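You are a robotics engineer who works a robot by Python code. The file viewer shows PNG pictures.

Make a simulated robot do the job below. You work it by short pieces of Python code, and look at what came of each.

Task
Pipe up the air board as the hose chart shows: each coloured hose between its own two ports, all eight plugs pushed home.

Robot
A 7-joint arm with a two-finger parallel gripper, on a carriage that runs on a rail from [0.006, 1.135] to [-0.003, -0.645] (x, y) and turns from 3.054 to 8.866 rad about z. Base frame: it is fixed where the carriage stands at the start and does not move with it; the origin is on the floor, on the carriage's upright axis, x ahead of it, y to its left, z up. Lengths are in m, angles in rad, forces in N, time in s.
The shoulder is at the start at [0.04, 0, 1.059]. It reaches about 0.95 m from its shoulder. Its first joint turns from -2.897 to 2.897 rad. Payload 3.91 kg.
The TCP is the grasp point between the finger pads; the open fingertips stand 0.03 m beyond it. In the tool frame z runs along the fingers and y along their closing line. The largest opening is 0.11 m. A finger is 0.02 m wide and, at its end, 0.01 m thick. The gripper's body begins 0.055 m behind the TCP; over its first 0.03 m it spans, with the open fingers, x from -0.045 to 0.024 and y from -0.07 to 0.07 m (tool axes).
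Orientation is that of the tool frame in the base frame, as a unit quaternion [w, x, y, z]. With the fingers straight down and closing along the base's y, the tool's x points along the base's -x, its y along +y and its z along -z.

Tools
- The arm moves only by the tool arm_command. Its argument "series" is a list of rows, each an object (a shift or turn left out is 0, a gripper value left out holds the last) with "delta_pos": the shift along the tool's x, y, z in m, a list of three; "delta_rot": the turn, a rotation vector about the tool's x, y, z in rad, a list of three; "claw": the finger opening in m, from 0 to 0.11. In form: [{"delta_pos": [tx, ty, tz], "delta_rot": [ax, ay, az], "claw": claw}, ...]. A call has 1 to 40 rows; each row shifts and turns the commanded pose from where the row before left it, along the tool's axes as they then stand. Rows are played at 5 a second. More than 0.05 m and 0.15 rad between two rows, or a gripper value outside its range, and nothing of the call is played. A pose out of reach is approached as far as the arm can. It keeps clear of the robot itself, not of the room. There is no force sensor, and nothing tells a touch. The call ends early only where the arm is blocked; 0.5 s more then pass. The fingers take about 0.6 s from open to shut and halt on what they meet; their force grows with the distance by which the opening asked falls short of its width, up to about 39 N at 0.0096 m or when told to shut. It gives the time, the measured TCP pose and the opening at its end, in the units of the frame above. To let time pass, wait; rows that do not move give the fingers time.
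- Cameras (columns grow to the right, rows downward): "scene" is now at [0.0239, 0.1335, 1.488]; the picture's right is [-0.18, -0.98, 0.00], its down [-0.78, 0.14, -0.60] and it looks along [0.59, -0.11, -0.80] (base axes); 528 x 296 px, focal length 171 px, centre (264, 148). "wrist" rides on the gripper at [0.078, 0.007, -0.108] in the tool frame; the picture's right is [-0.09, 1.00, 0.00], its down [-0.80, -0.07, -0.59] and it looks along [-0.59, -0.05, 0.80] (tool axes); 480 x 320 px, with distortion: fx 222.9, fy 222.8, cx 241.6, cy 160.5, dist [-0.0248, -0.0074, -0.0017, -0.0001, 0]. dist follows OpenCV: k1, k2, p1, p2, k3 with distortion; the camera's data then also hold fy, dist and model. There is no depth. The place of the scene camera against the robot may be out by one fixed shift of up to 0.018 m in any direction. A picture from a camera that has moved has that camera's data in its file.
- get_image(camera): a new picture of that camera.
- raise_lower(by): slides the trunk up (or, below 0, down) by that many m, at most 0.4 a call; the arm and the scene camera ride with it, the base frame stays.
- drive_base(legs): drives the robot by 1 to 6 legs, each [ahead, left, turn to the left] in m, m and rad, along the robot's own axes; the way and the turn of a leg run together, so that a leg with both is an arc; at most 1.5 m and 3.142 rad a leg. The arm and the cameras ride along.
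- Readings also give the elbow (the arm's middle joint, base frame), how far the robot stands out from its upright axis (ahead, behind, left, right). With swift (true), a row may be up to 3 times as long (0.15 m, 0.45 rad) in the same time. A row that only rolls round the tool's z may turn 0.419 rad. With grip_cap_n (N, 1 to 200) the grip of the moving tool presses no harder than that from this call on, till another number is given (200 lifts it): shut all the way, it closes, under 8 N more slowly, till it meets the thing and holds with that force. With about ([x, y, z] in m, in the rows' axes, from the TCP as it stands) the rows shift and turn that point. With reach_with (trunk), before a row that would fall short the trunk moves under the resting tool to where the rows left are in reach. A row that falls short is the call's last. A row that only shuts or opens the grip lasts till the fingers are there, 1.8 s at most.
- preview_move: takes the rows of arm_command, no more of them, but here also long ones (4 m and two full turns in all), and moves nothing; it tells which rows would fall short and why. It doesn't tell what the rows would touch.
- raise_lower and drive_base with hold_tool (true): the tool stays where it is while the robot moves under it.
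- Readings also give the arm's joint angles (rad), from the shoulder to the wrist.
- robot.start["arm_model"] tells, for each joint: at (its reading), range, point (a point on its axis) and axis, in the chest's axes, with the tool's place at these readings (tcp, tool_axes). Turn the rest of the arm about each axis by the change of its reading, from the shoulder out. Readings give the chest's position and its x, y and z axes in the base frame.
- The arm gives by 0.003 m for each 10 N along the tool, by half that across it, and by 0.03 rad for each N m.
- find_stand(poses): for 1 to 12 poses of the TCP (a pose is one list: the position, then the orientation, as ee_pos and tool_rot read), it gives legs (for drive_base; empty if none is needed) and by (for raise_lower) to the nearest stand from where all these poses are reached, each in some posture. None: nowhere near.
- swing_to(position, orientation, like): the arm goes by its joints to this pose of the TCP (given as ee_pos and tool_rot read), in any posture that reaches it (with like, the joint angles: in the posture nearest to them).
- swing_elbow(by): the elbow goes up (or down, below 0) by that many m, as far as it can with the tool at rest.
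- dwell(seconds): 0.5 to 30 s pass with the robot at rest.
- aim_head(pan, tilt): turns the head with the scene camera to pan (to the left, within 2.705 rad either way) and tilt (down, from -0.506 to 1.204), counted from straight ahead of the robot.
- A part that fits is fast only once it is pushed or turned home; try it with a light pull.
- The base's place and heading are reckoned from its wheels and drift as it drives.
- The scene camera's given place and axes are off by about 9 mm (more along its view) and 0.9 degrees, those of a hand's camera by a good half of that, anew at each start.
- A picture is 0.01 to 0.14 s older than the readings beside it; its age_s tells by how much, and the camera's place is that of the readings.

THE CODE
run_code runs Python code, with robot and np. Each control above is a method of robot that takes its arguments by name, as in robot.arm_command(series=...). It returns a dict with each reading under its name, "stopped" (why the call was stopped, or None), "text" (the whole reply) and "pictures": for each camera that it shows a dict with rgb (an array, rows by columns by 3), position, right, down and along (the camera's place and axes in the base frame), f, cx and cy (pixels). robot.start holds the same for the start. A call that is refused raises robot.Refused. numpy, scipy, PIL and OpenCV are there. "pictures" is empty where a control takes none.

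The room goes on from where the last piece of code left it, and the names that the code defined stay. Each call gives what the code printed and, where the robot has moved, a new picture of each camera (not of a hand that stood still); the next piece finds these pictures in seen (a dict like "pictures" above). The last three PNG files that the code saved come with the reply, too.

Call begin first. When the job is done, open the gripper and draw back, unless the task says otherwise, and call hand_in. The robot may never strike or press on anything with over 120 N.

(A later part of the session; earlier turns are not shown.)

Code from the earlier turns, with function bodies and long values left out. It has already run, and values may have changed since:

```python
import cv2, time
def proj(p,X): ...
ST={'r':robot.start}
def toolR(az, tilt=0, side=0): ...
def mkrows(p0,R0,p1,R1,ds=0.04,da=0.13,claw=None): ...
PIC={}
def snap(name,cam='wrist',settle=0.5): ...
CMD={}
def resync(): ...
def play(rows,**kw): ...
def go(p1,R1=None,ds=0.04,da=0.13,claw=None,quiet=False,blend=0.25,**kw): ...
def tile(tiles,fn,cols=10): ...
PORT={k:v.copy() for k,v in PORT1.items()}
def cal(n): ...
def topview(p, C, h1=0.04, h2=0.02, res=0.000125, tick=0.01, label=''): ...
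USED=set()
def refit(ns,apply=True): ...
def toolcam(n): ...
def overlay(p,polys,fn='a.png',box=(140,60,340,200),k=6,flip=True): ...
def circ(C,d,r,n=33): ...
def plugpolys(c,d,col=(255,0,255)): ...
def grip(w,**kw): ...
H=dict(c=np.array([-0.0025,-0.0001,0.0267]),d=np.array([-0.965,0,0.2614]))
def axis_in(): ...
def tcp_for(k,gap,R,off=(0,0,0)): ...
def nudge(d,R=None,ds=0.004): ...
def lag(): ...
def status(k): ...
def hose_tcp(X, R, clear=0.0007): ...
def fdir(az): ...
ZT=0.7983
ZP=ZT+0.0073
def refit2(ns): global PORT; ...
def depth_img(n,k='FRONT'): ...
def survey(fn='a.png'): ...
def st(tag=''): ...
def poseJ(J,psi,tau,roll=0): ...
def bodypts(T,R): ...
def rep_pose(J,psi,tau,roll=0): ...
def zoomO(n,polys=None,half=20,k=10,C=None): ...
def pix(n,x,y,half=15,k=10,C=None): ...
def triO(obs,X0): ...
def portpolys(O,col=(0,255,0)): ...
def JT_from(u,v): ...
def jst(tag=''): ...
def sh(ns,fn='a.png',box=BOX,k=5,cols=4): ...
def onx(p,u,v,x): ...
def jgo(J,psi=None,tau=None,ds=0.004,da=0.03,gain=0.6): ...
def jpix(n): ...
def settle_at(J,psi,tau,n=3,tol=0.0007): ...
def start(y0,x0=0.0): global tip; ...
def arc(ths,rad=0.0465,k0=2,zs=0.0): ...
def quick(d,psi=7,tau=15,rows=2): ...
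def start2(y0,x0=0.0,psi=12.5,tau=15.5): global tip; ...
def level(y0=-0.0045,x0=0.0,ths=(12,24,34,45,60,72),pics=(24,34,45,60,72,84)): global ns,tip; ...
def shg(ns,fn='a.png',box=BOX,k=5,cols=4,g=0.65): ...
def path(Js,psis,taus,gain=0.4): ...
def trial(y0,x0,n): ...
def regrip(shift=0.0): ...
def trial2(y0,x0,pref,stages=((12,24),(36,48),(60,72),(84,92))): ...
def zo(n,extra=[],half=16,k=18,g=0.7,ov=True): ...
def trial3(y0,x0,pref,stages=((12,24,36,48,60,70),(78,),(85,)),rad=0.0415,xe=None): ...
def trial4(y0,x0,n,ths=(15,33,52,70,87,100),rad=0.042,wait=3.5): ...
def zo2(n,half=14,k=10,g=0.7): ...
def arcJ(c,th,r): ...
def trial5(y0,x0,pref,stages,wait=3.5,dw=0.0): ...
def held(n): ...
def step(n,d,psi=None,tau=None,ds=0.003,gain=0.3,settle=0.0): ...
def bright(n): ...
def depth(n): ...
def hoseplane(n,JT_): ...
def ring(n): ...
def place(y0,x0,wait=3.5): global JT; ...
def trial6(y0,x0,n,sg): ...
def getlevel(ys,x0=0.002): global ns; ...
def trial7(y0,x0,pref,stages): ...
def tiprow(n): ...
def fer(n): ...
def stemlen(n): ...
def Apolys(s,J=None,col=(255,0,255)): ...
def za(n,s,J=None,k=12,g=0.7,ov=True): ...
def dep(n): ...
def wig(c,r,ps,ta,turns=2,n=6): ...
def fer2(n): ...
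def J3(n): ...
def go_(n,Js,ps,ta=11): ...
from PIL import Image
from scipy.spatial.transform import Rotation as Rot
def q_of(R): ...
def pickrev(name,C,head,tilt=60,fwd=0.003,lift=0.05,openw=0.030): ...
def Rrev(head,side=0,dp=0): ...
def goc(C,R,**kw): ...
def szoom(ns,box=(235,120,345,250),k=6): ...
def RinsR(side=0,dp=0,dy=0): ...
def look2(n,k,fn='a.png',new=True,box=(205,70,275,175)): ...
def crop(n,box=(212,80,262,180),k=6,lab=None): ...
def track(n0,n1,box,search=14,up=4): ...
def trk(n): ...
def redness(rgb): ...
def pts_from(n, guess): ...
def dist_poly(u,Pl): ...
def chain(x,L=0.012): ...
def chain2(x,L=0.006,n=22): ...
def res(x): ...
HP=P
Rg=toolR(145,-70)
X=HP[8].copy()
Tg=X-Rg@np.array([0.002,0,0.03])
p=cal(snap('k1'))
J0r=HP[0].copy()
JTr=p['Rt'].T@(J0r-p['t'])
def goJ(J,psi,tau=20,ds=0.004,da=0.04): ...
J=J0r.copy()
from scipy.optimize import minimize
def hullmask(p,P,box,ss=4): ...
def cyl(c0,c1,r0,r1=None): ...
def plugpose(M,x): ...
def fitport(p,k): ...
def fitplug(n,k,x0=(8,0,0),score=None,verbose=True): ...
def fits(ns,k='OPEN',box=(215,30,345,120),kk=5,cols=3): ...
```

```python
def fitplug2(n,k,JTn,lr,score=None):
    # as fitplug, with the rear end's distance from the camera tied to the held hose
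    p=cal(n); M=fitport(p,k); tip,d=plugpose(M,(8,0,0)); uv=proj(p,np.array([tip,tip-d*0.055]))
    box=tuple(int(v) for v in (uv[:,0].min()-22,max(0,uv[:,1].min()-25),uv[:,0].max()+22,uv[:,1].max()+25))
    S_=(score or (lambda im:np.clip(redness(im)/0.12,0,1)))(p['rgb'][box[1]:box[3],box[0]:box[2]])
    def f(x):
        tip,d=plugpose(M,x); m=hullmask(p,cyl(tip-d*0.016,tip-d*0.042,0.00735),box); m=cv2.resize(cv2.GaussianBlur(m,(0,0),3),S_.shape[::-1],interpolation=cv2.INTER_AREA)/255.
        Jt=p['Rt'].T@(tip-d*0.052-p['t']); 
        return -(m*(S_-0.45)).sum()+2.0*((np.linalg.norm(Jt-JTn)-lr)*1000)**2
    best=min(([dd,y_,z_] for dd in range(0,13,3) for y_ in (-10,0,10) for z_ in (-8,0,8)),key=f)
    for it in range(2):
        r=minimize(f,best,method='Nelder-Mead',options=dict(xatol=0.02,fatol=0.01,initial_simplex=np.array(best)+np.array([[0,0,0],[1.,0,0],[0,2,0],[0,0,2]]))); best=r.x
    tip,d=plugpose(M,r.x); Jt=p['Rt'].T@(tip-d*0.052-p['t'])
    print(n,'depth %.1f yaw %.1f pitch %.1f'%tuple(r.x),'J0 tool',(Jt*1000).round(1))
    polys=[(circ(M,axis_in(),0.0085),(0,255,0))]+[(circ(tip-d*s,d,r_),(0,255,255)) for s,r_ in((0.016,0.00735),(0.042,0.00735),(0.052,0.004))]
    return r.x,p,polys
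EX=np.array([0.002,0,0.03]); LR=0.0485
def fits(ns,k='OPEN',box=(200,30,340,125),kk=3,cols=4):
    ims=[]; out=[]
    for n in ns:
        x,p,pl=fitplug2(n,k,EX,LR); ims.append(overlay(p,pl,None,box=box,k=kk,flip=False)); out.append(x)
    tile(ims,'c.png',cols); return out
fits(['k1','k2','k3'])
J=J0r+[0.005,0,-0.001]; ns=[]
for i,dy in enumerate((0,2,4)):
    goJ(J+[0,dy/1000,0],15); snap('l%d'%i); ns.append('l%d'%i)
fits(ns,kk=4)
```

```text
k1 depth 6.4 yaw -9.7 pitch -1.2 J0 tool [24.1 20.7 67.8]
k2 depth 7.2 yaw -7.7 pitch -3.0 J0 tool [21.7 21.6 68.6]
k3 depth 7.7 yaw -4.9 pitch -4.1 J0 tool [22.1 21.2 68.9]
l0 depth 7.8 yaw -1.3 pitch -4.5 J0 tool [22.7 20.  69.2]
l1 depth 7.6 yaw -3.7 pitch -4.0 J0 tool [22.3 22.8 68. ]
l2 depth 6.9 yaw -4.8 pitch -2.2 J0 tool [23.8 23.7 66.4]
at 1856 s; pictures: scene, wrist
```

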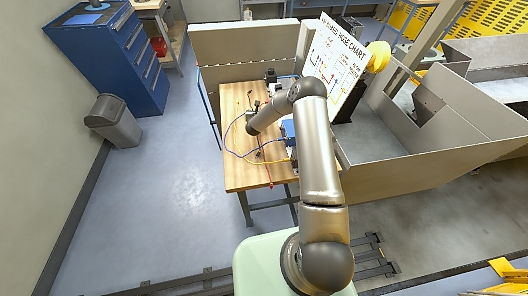

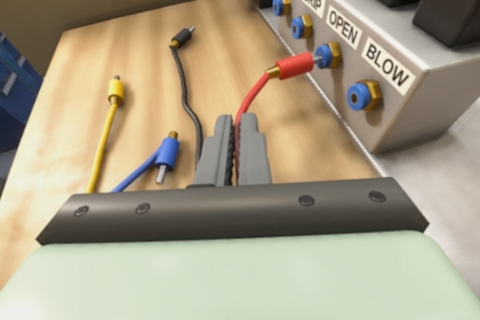

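```python
u0=np.array([22.5-2,0,68.6-30]); u0/=np.linalg.norm(u0)
def JTphi(phi):
    L=0.0500-0.0015*(phi/26.)**2; return EX+L*(np.cos(np.radians(phi))*u0+np.sin(np.radians(phi))*np.array([0,1.,0]))
Jal=J0r+[0.0065,0,0.001]
ims=[]
for i,phi in enumerate((26,18,10,2,-6,-14,-22,-30)):
    JTr=JTphi(phi); LR=np.linalg.norm(JTr-EX); goJ(Jal,15); n='m%d'%i; snap(n); print('phi',phi,end=' ')
    x,p,pl=fitplug2(n,'OPEN',EX,LR); ims.append(overlay(p,[],None,box=(190,35,340,125),k=3,flip=False))
tile(ims,'d.png',4)
```

```text
phi 26 m0 depth 6.5 yaw -0.5 pitch -0.9 J0 tool [22.7 20.6 69. ]
phi 18 m1 depth 6.6 yaw 0.2 pitch -1.3 J0 tool [23.7 15.  72. ]
phi 10 m2 depth 7.0 yaw 1.5 pitch -2.2 J0 tool [24.1  7.9 74. ]
phi 2 m3 depth 6.9 yaw -0.4 pitch -3.0 J0 tool [23.2  1.9 75.4]
phi -6 m4 depth 7.1 yaw 1.3 pitch -2.5 J0 tool [23.7 -5.9 74.7]
phi -14 m5 depth 6.7 yaw -1.0 pitch -2.2 J0 tool [ 22.9 -12.7  73.3]
phi -22 m6 depth 6.8 yaw 0.7 pitch -0.5 J0 tool [ 22.5 -18.5  70.6]
phi -30 m7 depth 6.0 yaw -0.7 pitch 1.2 J0 tool [ 22.3 -25.1  65.2]
at 1867 s; pictures: scene, wrist, d.png
```

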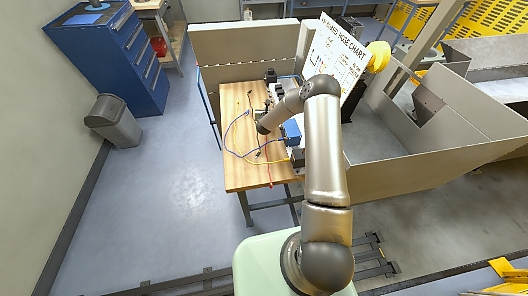

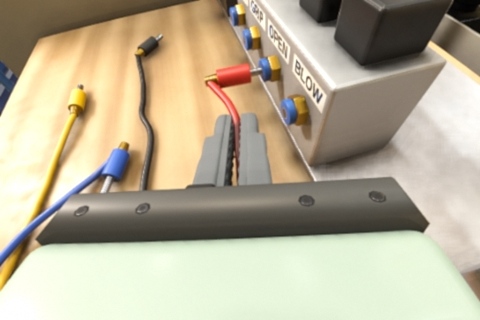

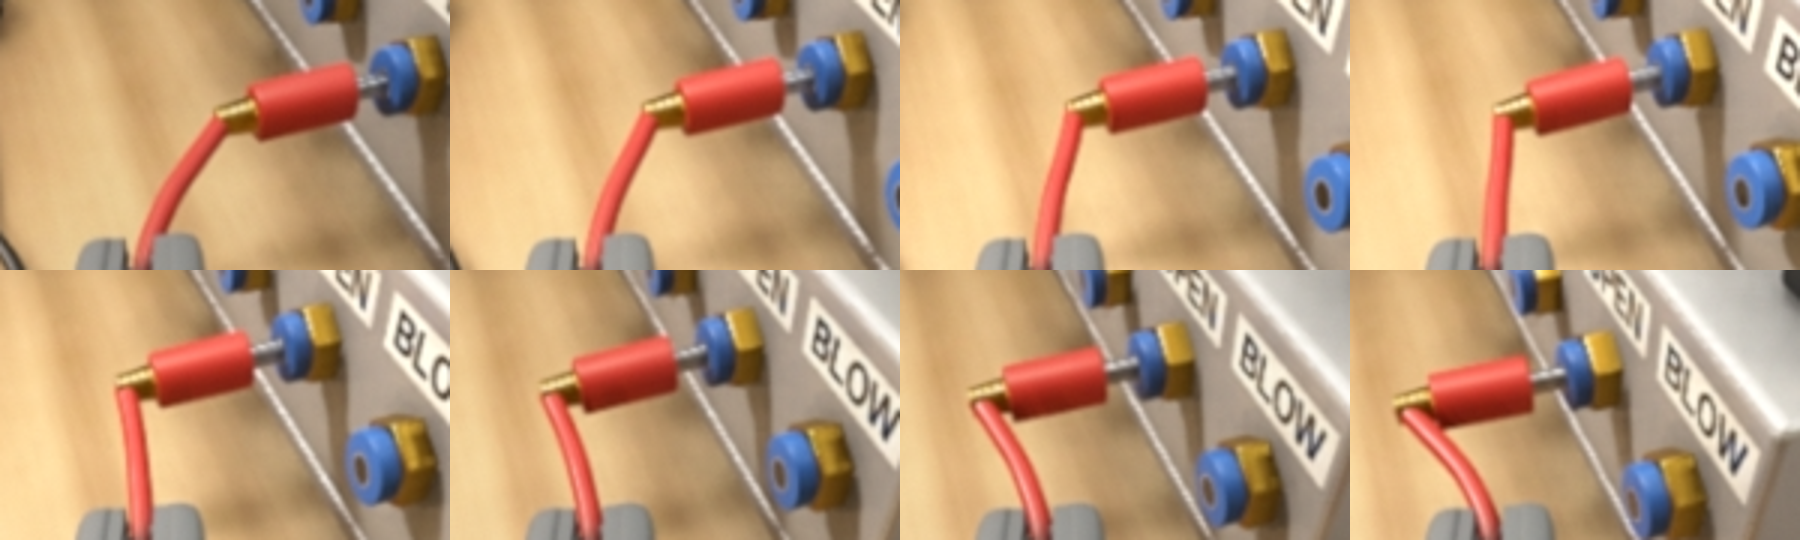

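```python
ims=[]
for i,(phi,psi) in enumerate(((-36,16),(-42,17),(-48,18),(-54,20))):
    JTr=JTphi(phi); LR=np.linalg.norm(JTr-EX); goJ(Jal,psi,ds=0.003); n='n%d'%i; snap(n); print('phi',phi,end=' ')
    x,p,pl=fitplug2(n,'OPEN',EX,LR); ims.append(overlay(p,[],None,box=(175,40,325,130),k=3,flip=False))
    print('   fingertip',((p['t']+p['Rt']@EX)*1000).round(1))
    if x[0]>8.5: break
tile(ims,'e.png',4)
```

```text
phi -36 n0 depth 6.1 yaw -1.3 pitch 2.0 J0 tool [ 20.6 -29.1  62. ]
   fingertip [777.3 -97.8 846.7]
phi -42 n1 depth 5.5 yaw -2.7 pitch 4.2 J0 tool [ 20.6 -32.   56.9]
   fingertip [ 779.  -100.7  846.6]
phi -48 n2 depth 5.4 yaw -2.4 pitch 5.8 J0 tool [ 19.5 -33.5  53.4]
   fingertip [ 782.4 -102.6  848.3]
phi -54 n3 depth 5.1 yaw -2.4 pitch 6.9 J0 tool [ 19.3 -35.1  48.6]
   fingertip [ 785.6 -105.4  848.1]
at 1872 s; pictures: scene, wrist, e.png
```

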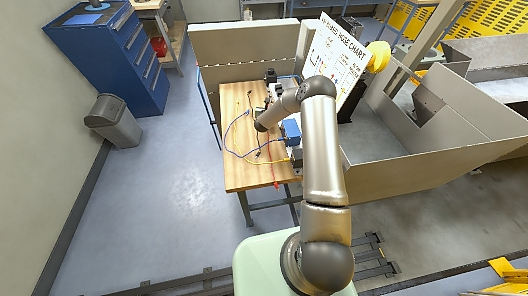

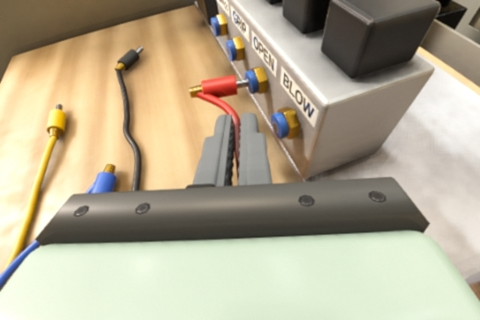

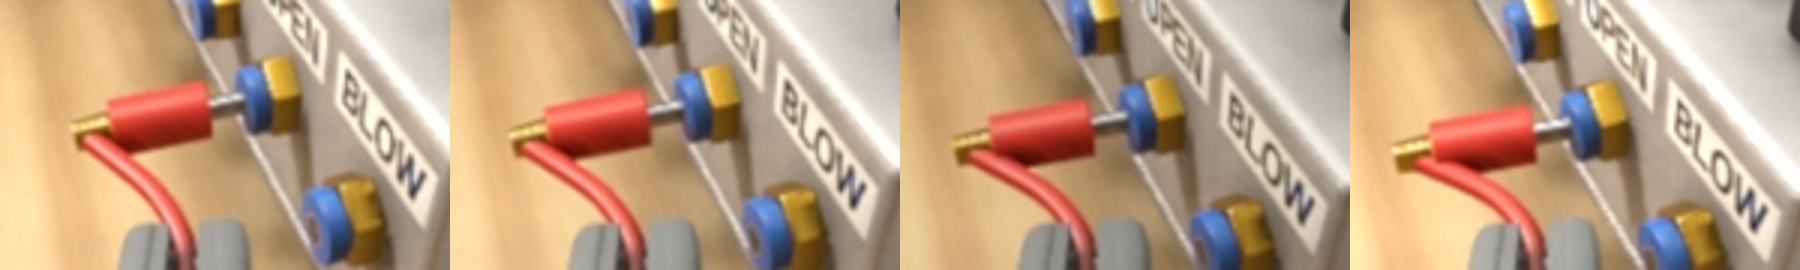

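```python
def gapfit(n):
    x,p,pl=fitplug2(n,'OPEN',EX,np.linalg.norm(JTr-EX)); return x
def pathJ(Js,psi,tau=20,ds=0.004,**kw):
    R=toolR(180-psi,-(90-tau)); rows=[]; p0,R0=CMD['p'],CMD['R']
    for J_ in Js:
        T=np.array(J_)-R@JTr; rows+=mkrows(p0,R0,T,R,ds,0.05); p0,R0=T,R
    ok=play(rows,**kw)
    if ok: CMD['p']=p0; CMD['R']=R0
    return ok
JTr=JTphi(-36); goJ(Jal+[0,0,-0.001],17); snap('w0'); gapfit('w0')
ns=['w0']
for k,rad in enumerate((0.003,0.005,0.007)):
    th=np.arange(0,4*2*np.pi+0.01,np.pi/4)
    pathJ([Jal+[0.6*rad*np.sin(t),0,-0.001+rad*np.cos(t)*1.3] for t in th]+[Jal+[0,0,-0.001]],17,ds=0.008)
    n='w%d'%(k+1); snap(n); gapfit(n); ns.append(n)
tile([crop(n,box=(180,45,300,115),k=4) for n in ns],'f.png',4)
```

```text
w0 depth 5.8 yaw -2.0 pitch 3.1 J0 tool [ 23.1 -28.9  60.5]
w1 depth 4.9 yaw -2.3 pitch 1.3 J0 tool [ 21.6 -29.8  60.5]
w2 depth 3.2 yaw -2.3 pitch 0.6 J0 tool [ 21.6 -29.9  60.4]
w3 depth 3.2 yaw -1.7 pitch 2.1 J0 tool [ 22.2 -30.1  59.9]
at 1898 s; pictures: scene, wrist, f.png
```

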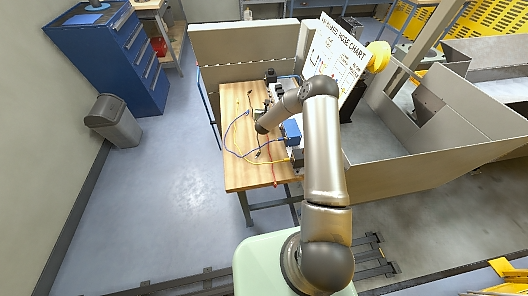

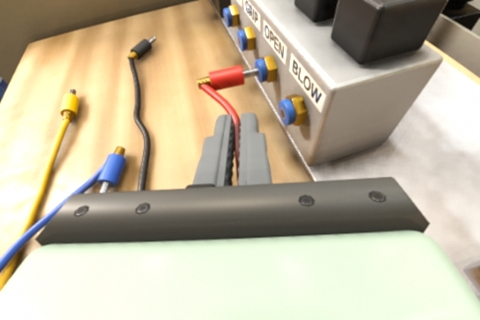

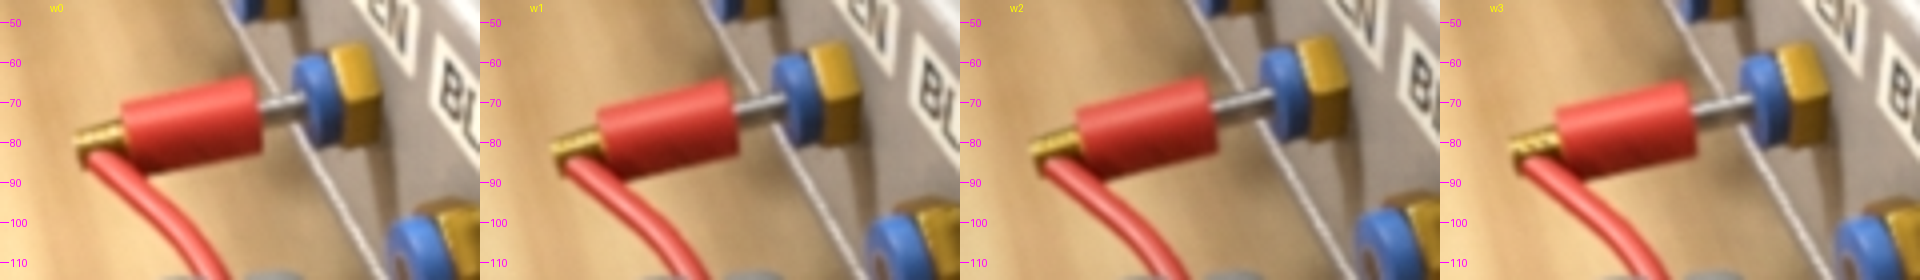

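```python
Jb=Jal+[0.001,0.003,-0.002]
def strokeJ(phis,psi,Js,per=1,**kw):
    global JTr
    R=toolR(180-psi,-70); rows=[]; p0,R0=CMD['p'],CMD['R']
    for ph,J_ in zip(phis,Js):
        JTr=JTphi(ph); T=np.array(J_)-R@JTr; rows+=mkrows(p0,R0,T,R,0.049/per,0.1); p0,R0=T,R
    ok=play(rows,**kw)
    if ok: CMD['p']=p0; CMD['R']=R0
ns=[]
strokeJ([-38,-41,-44],18,[Jb]*3); snap('x0'); gapfit('x0')
strokeJ([-47,-50,-52],18,[Jb-[0,0.001,0]]*3); snap('x1'); gapfit('x1')
strokeJ(np.linspace(-50,-30,8),18,[Jb]*8); snap('x2'); gapfit('x2')
strokeJ([-52],18,[Jb-[0,0.002,0]]); snap('x3'); gapfit('x3')
tile([crop(n,box=(170,50,290,120),k=4) for n in ('x0','x1','x2','x3')],'g.png',4)
```

```text
x0 depth 2.7 yaw -1.3 pitch 3.4 J0 tool [ 23.4 -32.2  53.8]
x1 depth 1.9 yaw -5.4 pitch 7.4 J0 tool [ 22.8 -35.6  44.8]
x2 depth 3.5 yaw 1.3 pitch -2.4 J0 tool [ 22.2 -24.1  66.6]
x3 depth 1.7 yaw -3.9 pitch 4.1 J0 tool [ 19.3 -35.8  48.2]
at 1905 s; pictures: scene, wrist, g.png
```

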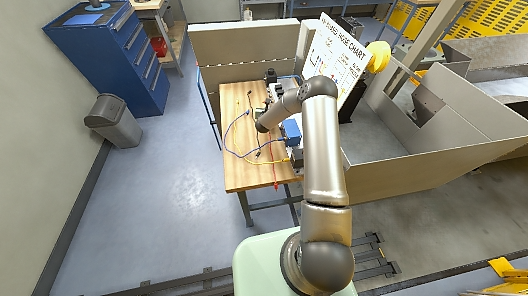

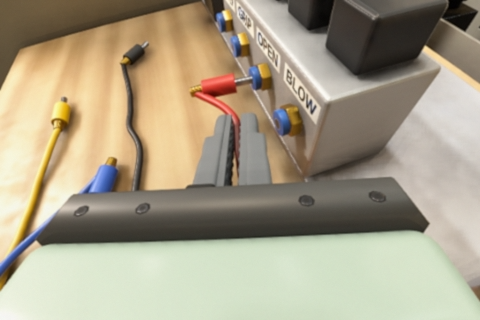

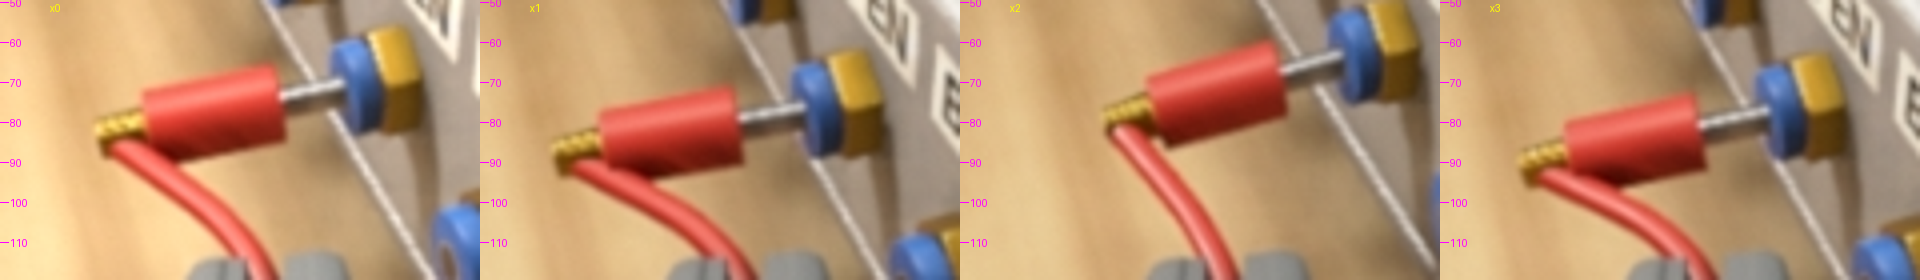

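```python
ns=[]
Jb=Jal+[0.0,0.004,0.0]
for i,(a,b) in enumerate(((-52,-30),(-30,-22),(-22,-16),(-16,-11),(-11,-7),(-7,-3),(-3,1),(1,4))):
    k=max(2,int(abs(a-b)/3)); strokeJ(np.linspace(a,b,k+1)[1:],16,[Jb]*k); n='y%d'%i; snap(n); print(b,end=' '); x=gapfit(n); ns.append(n)
    if i>1 and x[0]<2.3: break
tile([crop(n,box=(200,40,320,120),k=4) for n in ns],'h.png',4)
```

```text
-30 y0 depth 3.1 yaw -0.3 pitch -3.1 J0 tool [ 19.5 -24.   67.9]
-22 y1 depth 3.6 yaw 1.6 pitch -5.4 J0 tool [ 18.5 -18.2  72.4]
-16 y2 depth 1.6 yaw 0.3 pitch -13.6 J0 tool [ 11.8 -12.9  76.8]
at 1912 s; pictures: scene, wrist, h.png
```

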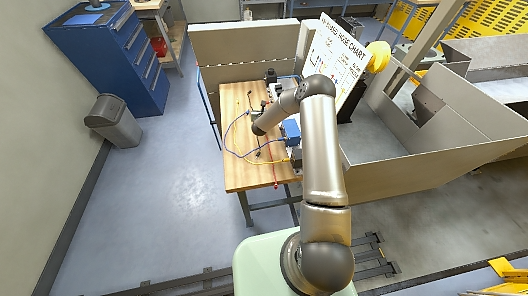

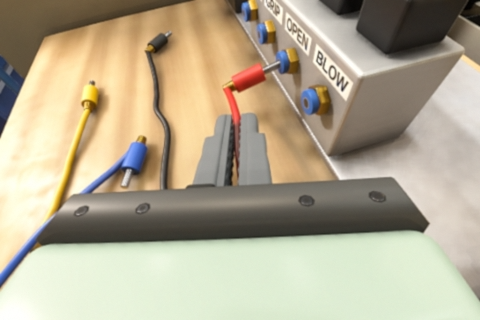

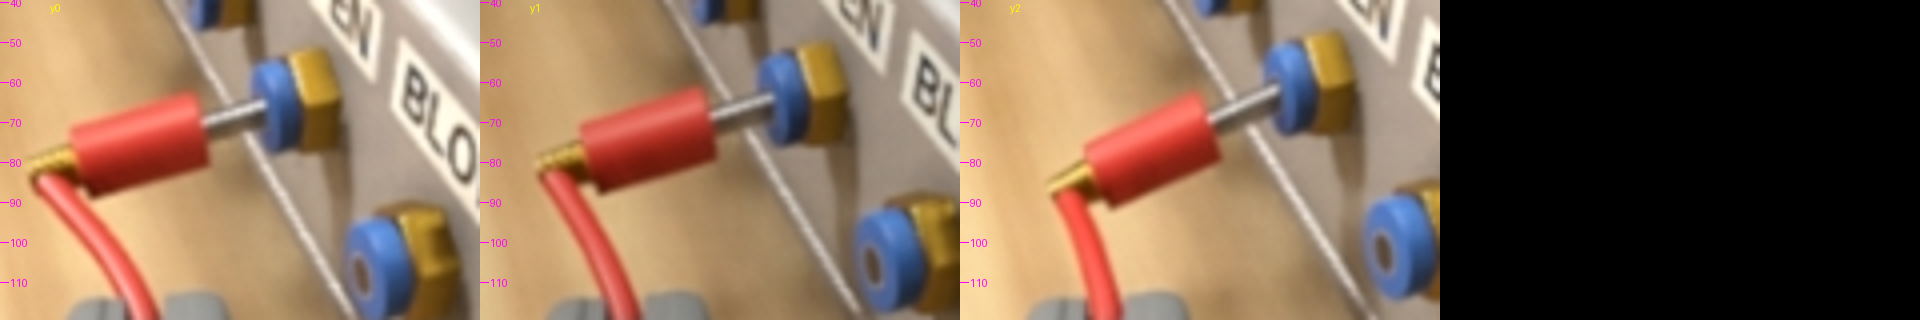

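```python
strokeJ([-17,-19,-22,-26,-30],16,[Jb+[0,0,z] for z in (0.004,0.008,0.009,0.008,0.007)]); snap('y3'); gapfit('y3')
tile([crop(n,box=(200,40,320,120),k=5) for n in ('y2','y3')],'i.png',4)
```

```text
y3 depth 3.0 yaw -1.1 pitch 4.4 J0 tool [ 18.6 -24.2  67.9]
at 1918 s; pictures: scene, wrist
```

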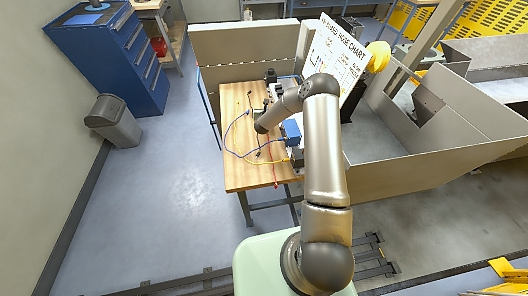

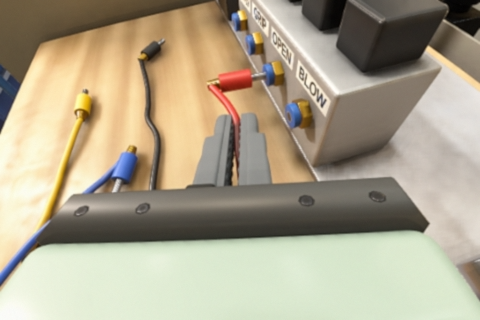

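```python
strokeJ([-27,-23,-19,-15],16,[Jb+[0,0,z] for z in (0.009,0.012,0.015,0.017)])
nudge([0,0.012,0.004],ds=0.004); nudge([-0.005,0.018,0.004],ds=0.005); snap('z0',settle=1.5)
Rl=toolR(178,-60); Tl=hose_tcp(np.array([0.675,-0.075,ZT]),Rl,0.0005)
go(Tl+[0.06,0.005,0.035],Rl,ds=0.012,da=0.06,quiet=True)
go(Tl+[0.03,0,0.018],Rl,ds=0.008,quiet=True); go(Tl+[0.005,0,0.006],Rl,ds=0.006,quiet=True); go(Tl+[0,0,0.001],Rl,ds=0.004,quiet=True); snap('z1')
grip(0.016); nudge([-0.005,0,0.05],ds=0.012); snap('z2')
tile([Image.fromarray(PIC[n]['rgb']) for n in ('z0','z1','z2')],'j.png',3)
print(ST['r']['joint angles'],ST['r']['elbow'])
```

```text
go err mm [18.4  4.  10.8] deg [-2.67  2.29  3.63]
STOPPED: stopped in row 4: the arm was blocked; the commanded pose is now the measured one
time_s: 1930.1
ee_pos: [0.6756, -0.0658, 0.8401]
tool_rot: [0.014, 0.875, 0.03, 0.484]
grip_width: 0.0049
joint angles: [0.436, 0.927, 0.503, 1.967, 0.178, -0.707, 2.546]
elbow: [0.3443, -0.1787, 1.2557]
joints allow a turn about the tool's z of: [2.094, -6.283]
trunk travel left (down, up): [-0.499, 0.091]
robot x, y, heading: [0.0012, -0.0642, 0.006]
stands out: [0.706, 0.209, 1.408, 0.795]
chest position: [-0.0008, -0.0612, 1.0534]
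chest axes: [[1.0, 0.0081, 0.0], [-0.0081, 1.0, -0.0002], [0.0, 0.0002, 1.0]]
head pan, tilt: [-0.213, 0.946]
stopped in row 4: the arm was blocked; the commanded pose is now the measured one
go err mm [20.8  4.1 17.1] deg [-3.09  2.13  3.9 ]
[0.461, 0.796, 0.531, 2.021, 0.232, -0.641, 2.539] [0.3135, -0.1753, 1.2962]
at 1934 s; pictures: scene, wrist, j.png
```

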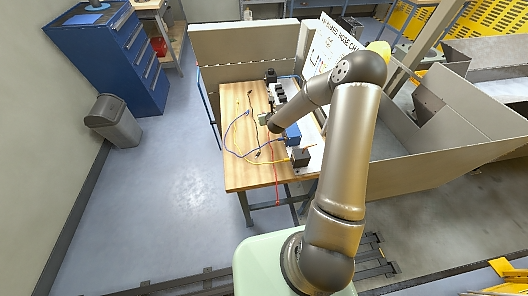

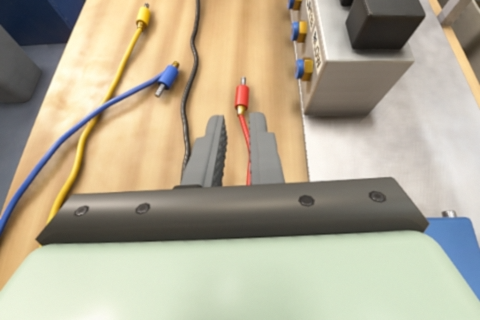

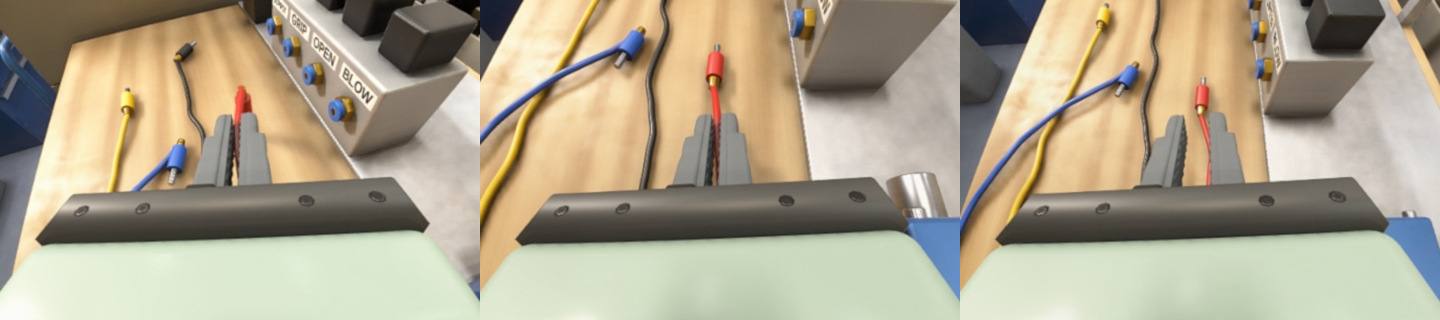

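```python
def boxpts(lo,hi,ds=0.006):
    g=[np.linspace(a,b,max(2,int(np.ceil((b-a)/ds))+1)) for a,b in zip(lo,hi)]; P=np.array(np.meshgrid(*g)).reshape(3,-1).T
    on=np.zeros(len(P),bool)
    for i in range(3): on|=np.isclose(P[:,i],lo[i])|np.isclose(P[:,i],hi[i])
    return P[on]
def handpts(w):
    parts={}
    h=w/2
    parts['finger']=np.concatenate([boxpts((-0.01,h,0.012),(0.01,h+0.010,0.03),0.005),boxpts((-0.01,-h-0.010,0.012),(0.01,-h,0.03),0.005),boxpts((-0.01,h,-0.055),(0.01,h+0.018,0.012)),boxpts((-0.01,-h-0.018,-0.055),(0.01,-h,0.012))])
    parts['body']=np.concatenate([boxpts((-0.024,-0.058,-0.11),(0.024,0.058,-0.055)),boxpts((-0.045,-0.025,-0.11),(-0.02,0.025,-0.055))])
    th=np.linspace(0,2*np.pi,28,endpoint=False)
    parts['wrist']=np.array([[0.043*np.cos(t),0.043*np.sin(t),z] for t in th for z in np.arange(-0.25,-0.109,0.01)])
    parts['cam']=boxpts((0.058,-0.02,-0.13),(0.098,0.034,-0.088))
    return parts
def obstacles():
    yf=lambda k:PORT[k][1]-0.016; B={}
    B['nozzle']=((0.385,-0.21,0.80),(0.443,yf('INLET'),0.885)); B['cyl']=((0.508,-0.21,0.80),(0.631,yf('FRONT'),0.885)); B['rod']=((0.63,-0.19,0.835),(0.665,-0.155,0.865))
    B['valve']=((0.743,-0.215,0.80),(0.944,yf('GRIP'),0.881)); B['sol']=((0.75,-0.21,0.88),(0.892,-0.163,0.908)); B['reg']=((1.02,-0.21,0.80),(1.082,-0.1445,0.882))
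    B['board']=((0.355,-0.40,0.79),(1.11,-0.136,0.809)); B['bench']=((0.345,-0.42,0.70),(1.125,0.177,ZT))
    for k,C in PORT.items():
        B['c'+k]=((C[0]-0.0095,C[1]-0.017,C[2]-0.0095),(C[0]+0.0095,C[1],C[2]+0.0095))
        if k in USED: B['p'+k]=((C[0]-0.0075,C[1],C[2]-0.0075),(C[0]+0.0075,C[1]+0.037,C[2]+0.0075))
    return B
def clearance(p,R,w=None,skip=()):
    w=ST['r']['grip_width'] if w is None else w; out=[]
    for pn,P in handpts(w).items():
        Wp=P@R.T+p
        for on,(lo,hi) in obstacles().items():
            if (pn,on) in skip or on in skip: continue
            q=np.maximum(np.array(lo)-Wp,Wp-np.array(hi)); d=(np.linalg.norm(np.maximum(q,0),axis=1)+np.minimum(q.max(1),0)).min()
            out.append((round(float(d)*1000,1),pn,on))
    return sorted(out)
class Unsafe(Exception): pass
def check(p1,R1=None,w=None,skip=(('finger','bench'),),lim=3.0,show_=False):
    p0,R0=CMD['p'],CMD['R']; R1=R0 if R1 is None else R1; p1=np.array(p1,float); rv=Rot.from_matrix(R1@R0.T).as_rotvec()
    n=int(max(np.linalg.norm(p1-p0)/0.012,np.linalg.norm(rv)/0.08))+1; worst=(999,)
    for t in np.linspace(0,1,n+1)[1:]:
        c=clearance(p0+t*(p1-p0),Rot.from_rotvec(rv*t).as_matrix()@R0,w,skip)[0]
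        if c<worst: worst=c
    if show_: print('clear',worst)
    if worst[0]<lim: raise Unsafe(str(worst))
    return worst
def sgo(p1,R1=None,skip=(('finger','bench'),),lim=3.0,**kw):
    check(p1,R1,max(kw.get('claw') or 0,ST['r']['grip_width']),skip,lim); kw.setdefault('quiet',True)
    if not go(p1,R1,**kw): raise Unsafe('move stopped')
def snudge(d,R=None,skip=(('finger','bench'),),lim=3.0,**kw):
    check(CMD['p']+np.array(d),R,None,skip,lim)
    if not nudge(d,R,**kw): raise Unsafe('move stopped')
print(clearance(Tl+[0.005,0,0.006],Rl,0.005)[:4]); print(clearance(PIC['z1']['tcp'],PIC['z1']['R'],0.005)[:4])
resync(); sgo([0.66,-0.02,0.97],toolR(150,-45),claw=0.05)
sgo([0.60,0.02,0.96],toolR(105,-45)); snap('z3')
Image.fromarray(PIC['z3']['rgb']).resize((1440,960),Image.BICUBIC).save('k.png')
print(ST['r']['joint angles'])
```

```text
[(-6.4, 'body', 'cFRONT'), (-1.9, 'wrist', 'pREAR'), (-0.6, 'body', 'pREAR'), (6.5, 'finger', 'bench')]
[(-1.7, 'body', 'cFRONT'), (14.0, 'body', 'cyl'), (17.0, 'wrist', 'pREAR'), (17.5, 'finger', 'bench')]
go err mm [ 1.5  4.  -0.7] deg [ 0.12 -0.16 -0.23]
[-0.166, 0.74, 0.34, 1.587, 2.087, -1.299, 2.313]
at 1938 s; pictures: scene, wrist, k.png
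```

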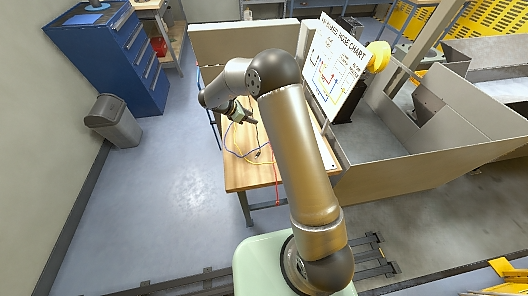

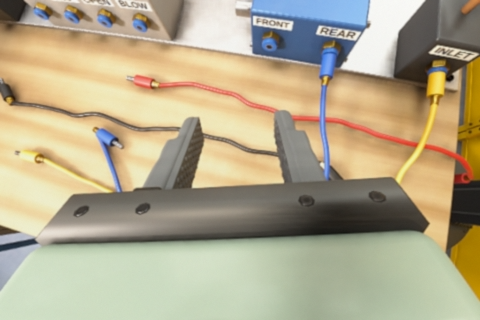

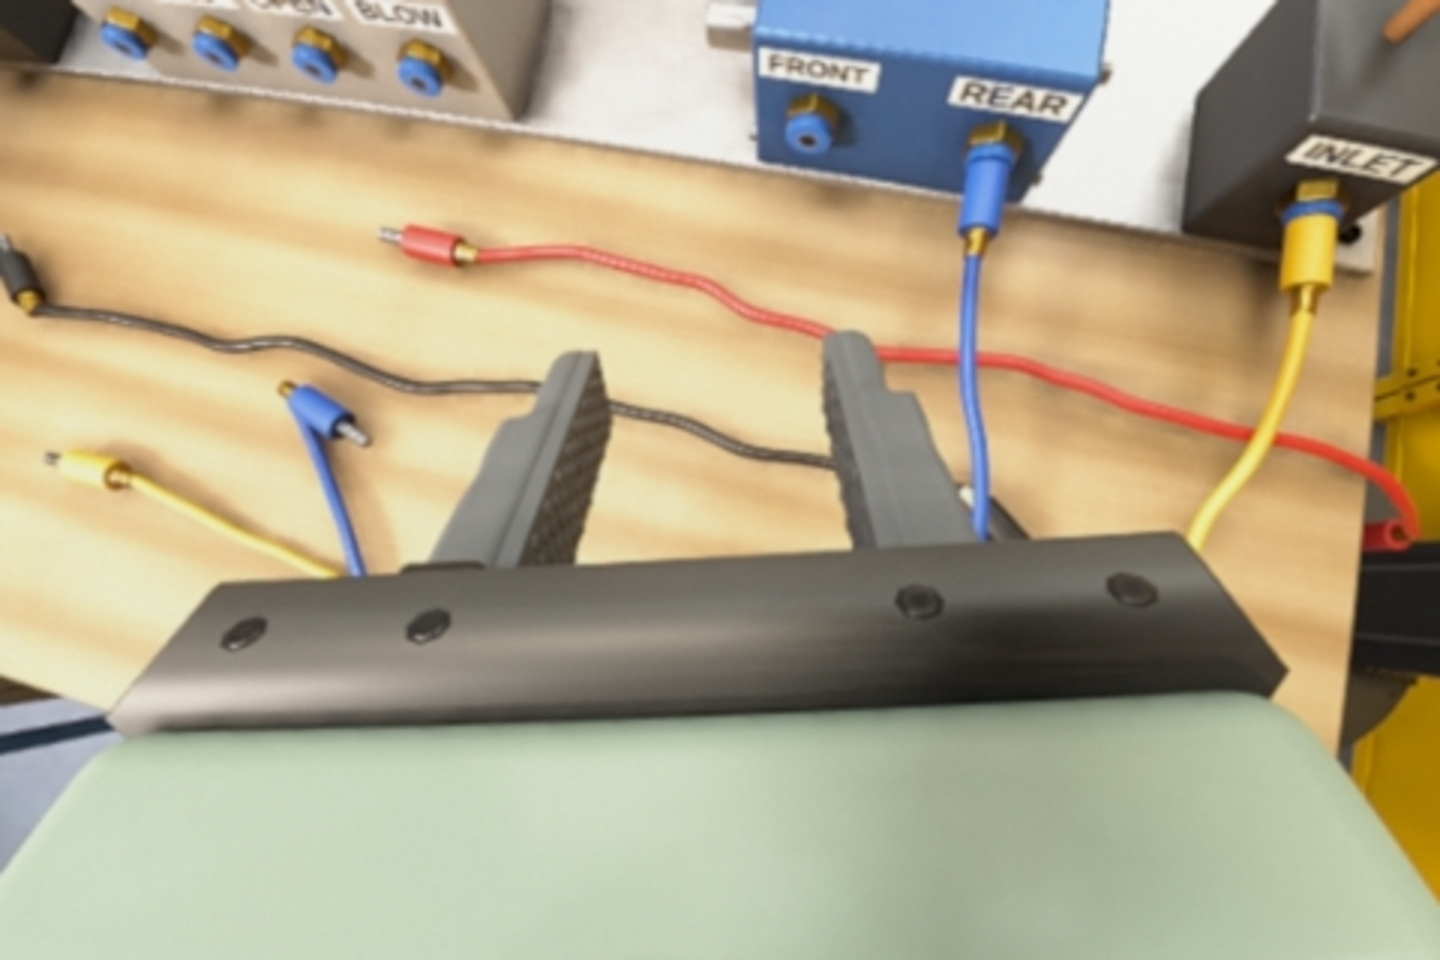

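```python
sgo([0.70,-0.045,0.90],toolR(172,-55),claw=0.03); snap('z4')
tile([topview(cal(n),[0.765,-0.07,ZP],0.05,0.03,0.000125) for n in ('z2','z4')],'l.png',2)
print(ST['r']['joint angles'])
```

```text
[0.157, 0.761, 0.298, 1.883, 0.576, -0.543, 2.585]
at 1941 s; pictures: scene, wrist, l.png
```

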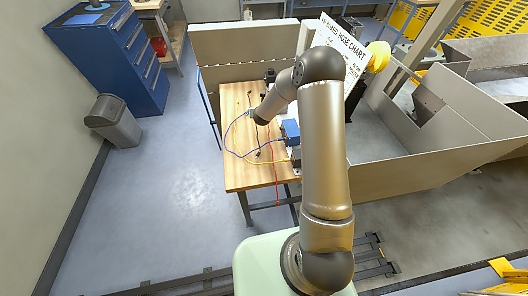

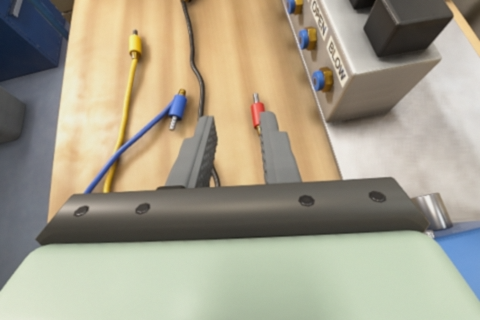

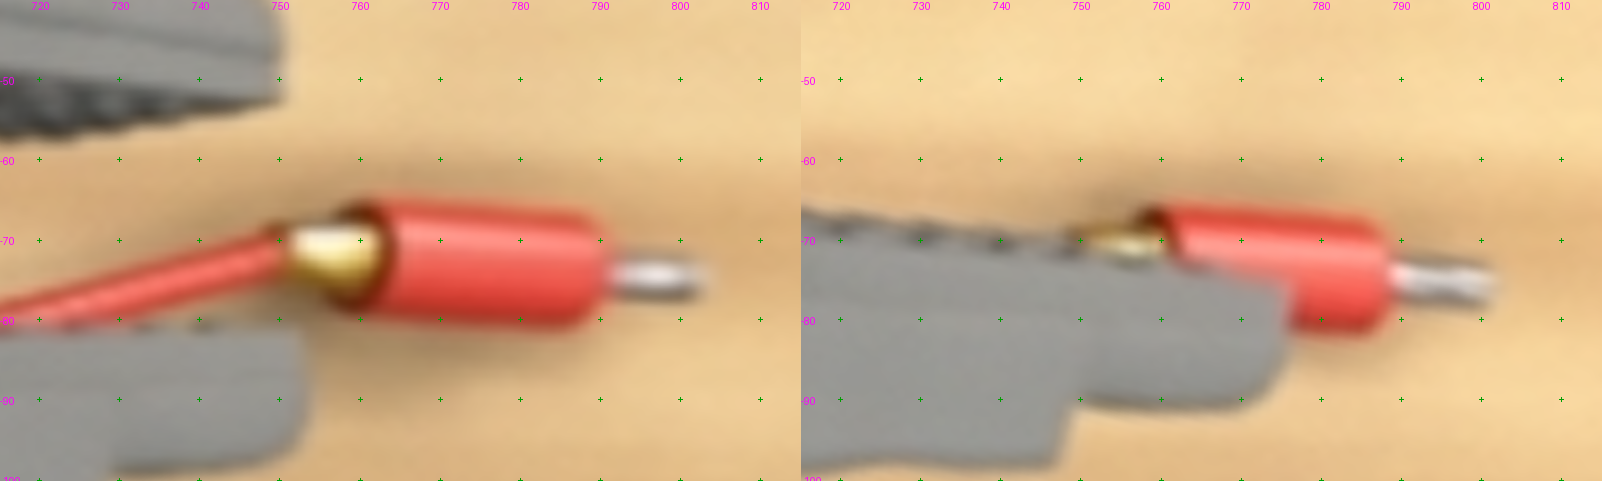

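```python
def pickrev(name,C,head,tilt=60,fwd=0.003,lift=0.05,openw=0.030,fn='a.png'):
    f=fdir(head); R=toolR(head+180,-tilt); C=np.array([C[0],C[1],ZP])
    T=hose_tcp(C+fwd*f,R,0.0007); print('clear at grasp',clearance(T,R,openw,skip=(('finger','bench'),))[:2])
    sgo(T+[0,0,0.022],R,ds=0.02,claw=openw); sgo(T+[0,0,0.006],R,ds=0.008); sgo(T,R,ds=0.003); snap(name+'a')
    grip(0.0,grip_cap_n=200); p2=cal(snap(name+'b')); print('w',ST['r']['grip_width'])
    c=p2['Rt'].T@(C-p2['t']); d=p2['Rt'].T@f; print('c',c,'d',d); c[1]=-0.0002; d[1]=0; d/=np.linalg.norm(d)
    H.clear(); H.update(c=c,d=d)
    if lift: sgo(T+[0,0,lift],R,ds=0.02)
    snap(name+'c')
    tile([overlay(toolcam(name+n),plugpolys(c,d),None,box=(205,95,275,180),k=7,flip=False) for n in 'abc'],fn,3)
pickrev('rg',[0.7725,-0.0735],-4,fn='m.png')
```

```text
clear at grasp [(12.9, 'body', 'bench'), (21.4, 'body', 'cyl')]
w 0.0138
c [-0.007   0.0003  0.0258] d [0.498  0.0023 0.8671]
at 1949 s; pictures: scene, wrist, m.png
```

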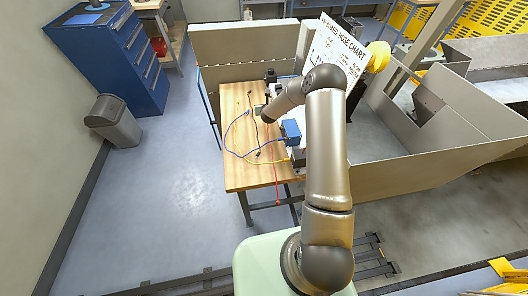

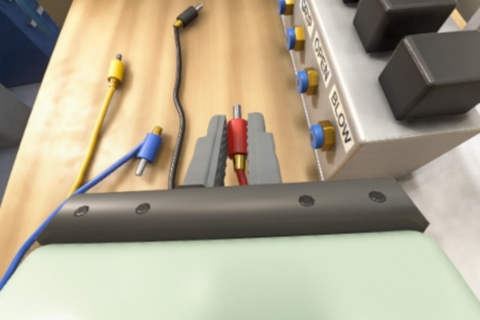

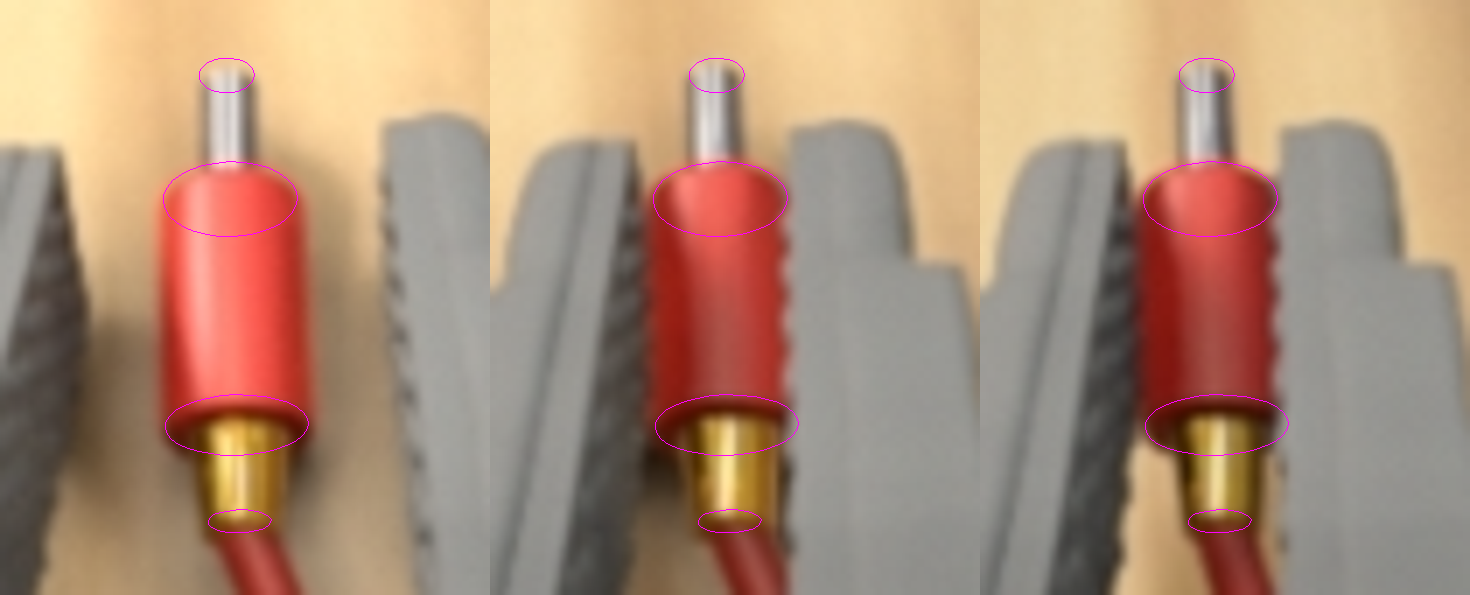

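```python
H['c']=H['c']-0.0008*H['d']
def sgoc(C,R,**kw): return sgo(np.array(C)-R@H['c'],R,**kw)
sgoc([0.74,-0.06,0.86],Rrev(-40),ds=0.015,da=0.1)
sgoc([0.66,-0.05,0.86],Rrev(-80),ds=0.015,da=0.1)
R=RinsR(0)
sgo(tcp_for('FRONT',0.03,R),R,ds=0.015,da=0.1); snap('f0')
sgo(tcp_for('FRONT',0.014,R),R,ds=0.006); snap('f1')
x=refit(['z3','f0','f1'],apply=False)
e,s_=look2('f1','FRONT',new=False,fn='n.png')
print(ST['r']['joint angles'])
```

```text
refit [('z3', 'FRONT'), ('f0', 'FRONT'), ('f0', 'BLOW'), ('f1', 'FRONT'), ('f1', 'BLOW')] shift mm [ 0.4 -0.2 -1.3] yaw deg 0.26 cost 2.3
f1 tip-port [ 0.3 12.5 -0.7] bore at [ 0.1  0.  -0.6] s 0.98 tip-bore [ 0.2 12.5 -0.1] axis err deg [-0.1  0.  -0.2]
[-0.099, 1.018, 0.298, 1.477, 1.934, -1.499, 2.569]
at 1959 s; pictures: scene, wrist, n.png
```

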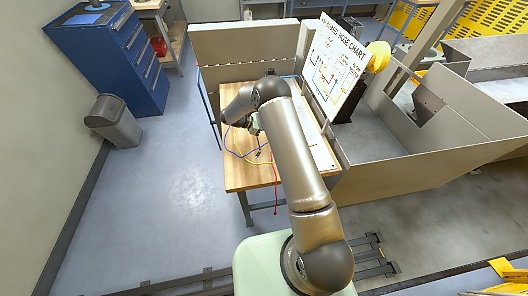

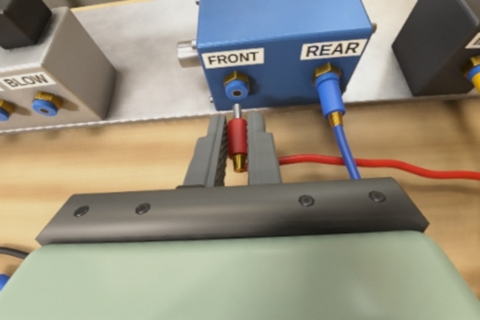

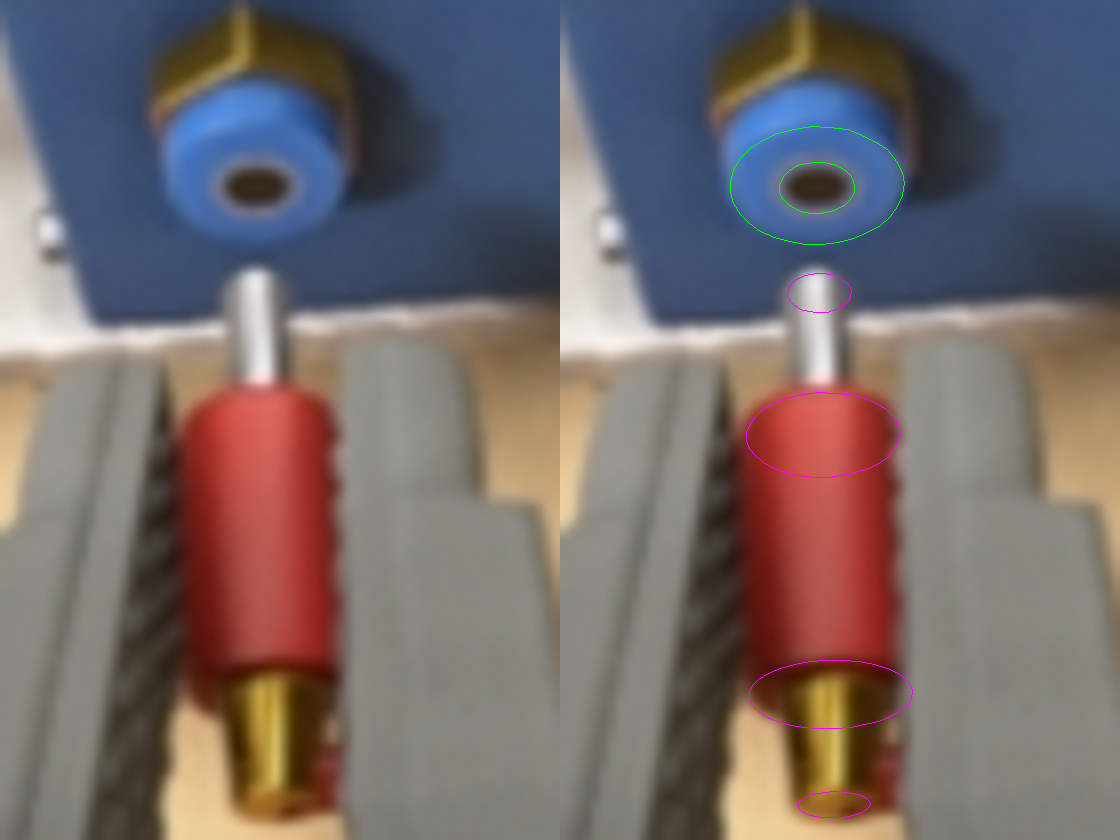

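```python
ax=axis_in(); snudge(ax*0.010+[0,0,-0.0002],ds=0.003)
grip(0.0,grip_cap_n=1); snap('f5',settle=1.0); status('FRONT')
PB=(231,150,244,168); QB=(222,80,251,95)
def trk(n,k='FRONT'):
    a,sa=track('f5',n,PB); b,sb=track('f5',n,QB,search=22); tm,tc,rv=lag()
    print(n,'plug px',a.round(2),round(sa,2),'port px',b.round(2),round(sb,2),'tip meas',((tm-PORT[k])*1000).round(1),'cmd',((tc-PORT[k])*1000).round(1),'w',ST['r']['grip_width']); return a,b
ns=['f5']
for i in range(10):
    nudge(ax*0.0015,ds=0.0015); n='h%d'%i; snap(n); a,b=trk(n); ns.append(n)
    if a[1]>1.0: break
tile([crop(n,k=4) for n in ns[-9:]],'o.png',9)
```

```text
tip meas [0.6 3.9 0.2] cmd [ 0.1  3.7 -0.4] lag [0.5 0.2 0.6] rot [ 0.12 -0.19 -0.08] w 0.0148
h0 plug px [-0.01  0.01] 1.0 port px [0.87 1.61] 0.99 tip meas [ 1.1  1.9 -0. ] cmd [ 0.1  2.2 -0.4] w 0.0148
h1 plug px [-0.02  0.  ] 1.0 port px [0.56 2.58] 0.99 tip meas [ 0.5  0.5 -0.3] cmd [ 0.   0.7 -0.4] w 0.0148
h2 plug px [-0.02  0.  ] 1.0 port px [0.33 3.58] 0.99 tip meas [ 0.7 -0.2  0.2] cmd [ 0.  -0.8 -0.4] w 0.0148
h3 plug px [-0.02  0.01] 1.0 port px [-0.16  5.69] 0.99 tip meas [ 0.1 -1.5 -0. ] cmd [ 0.  -2.3 -0.4] w 0.0148
h4 plug px [-0.22  0.04] 0.97 port px [0.04 5.69] 0.99 tip meas [ 0.  -1.6 -0.3] cmd [-0.  -3.8 -0.4] w 0.0148
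h5 plug px [-0.06  0.87] 0.99 port px [-0.17  6.44] 0.99 tip meas [ 0.3 -2.5 -0.1] cmd [-0.  -5.3 -0.4] w 0.0146
h6 plug px [0.06 4.49] 0.97 port px [0.36 8.28] 0.99 tip meas [ 0.8 -4.1 -0.7] cmd [-0.  -6.8 -0.4] w 0.0147
at 1972 s; pictures: scene, wrist, o.png
```

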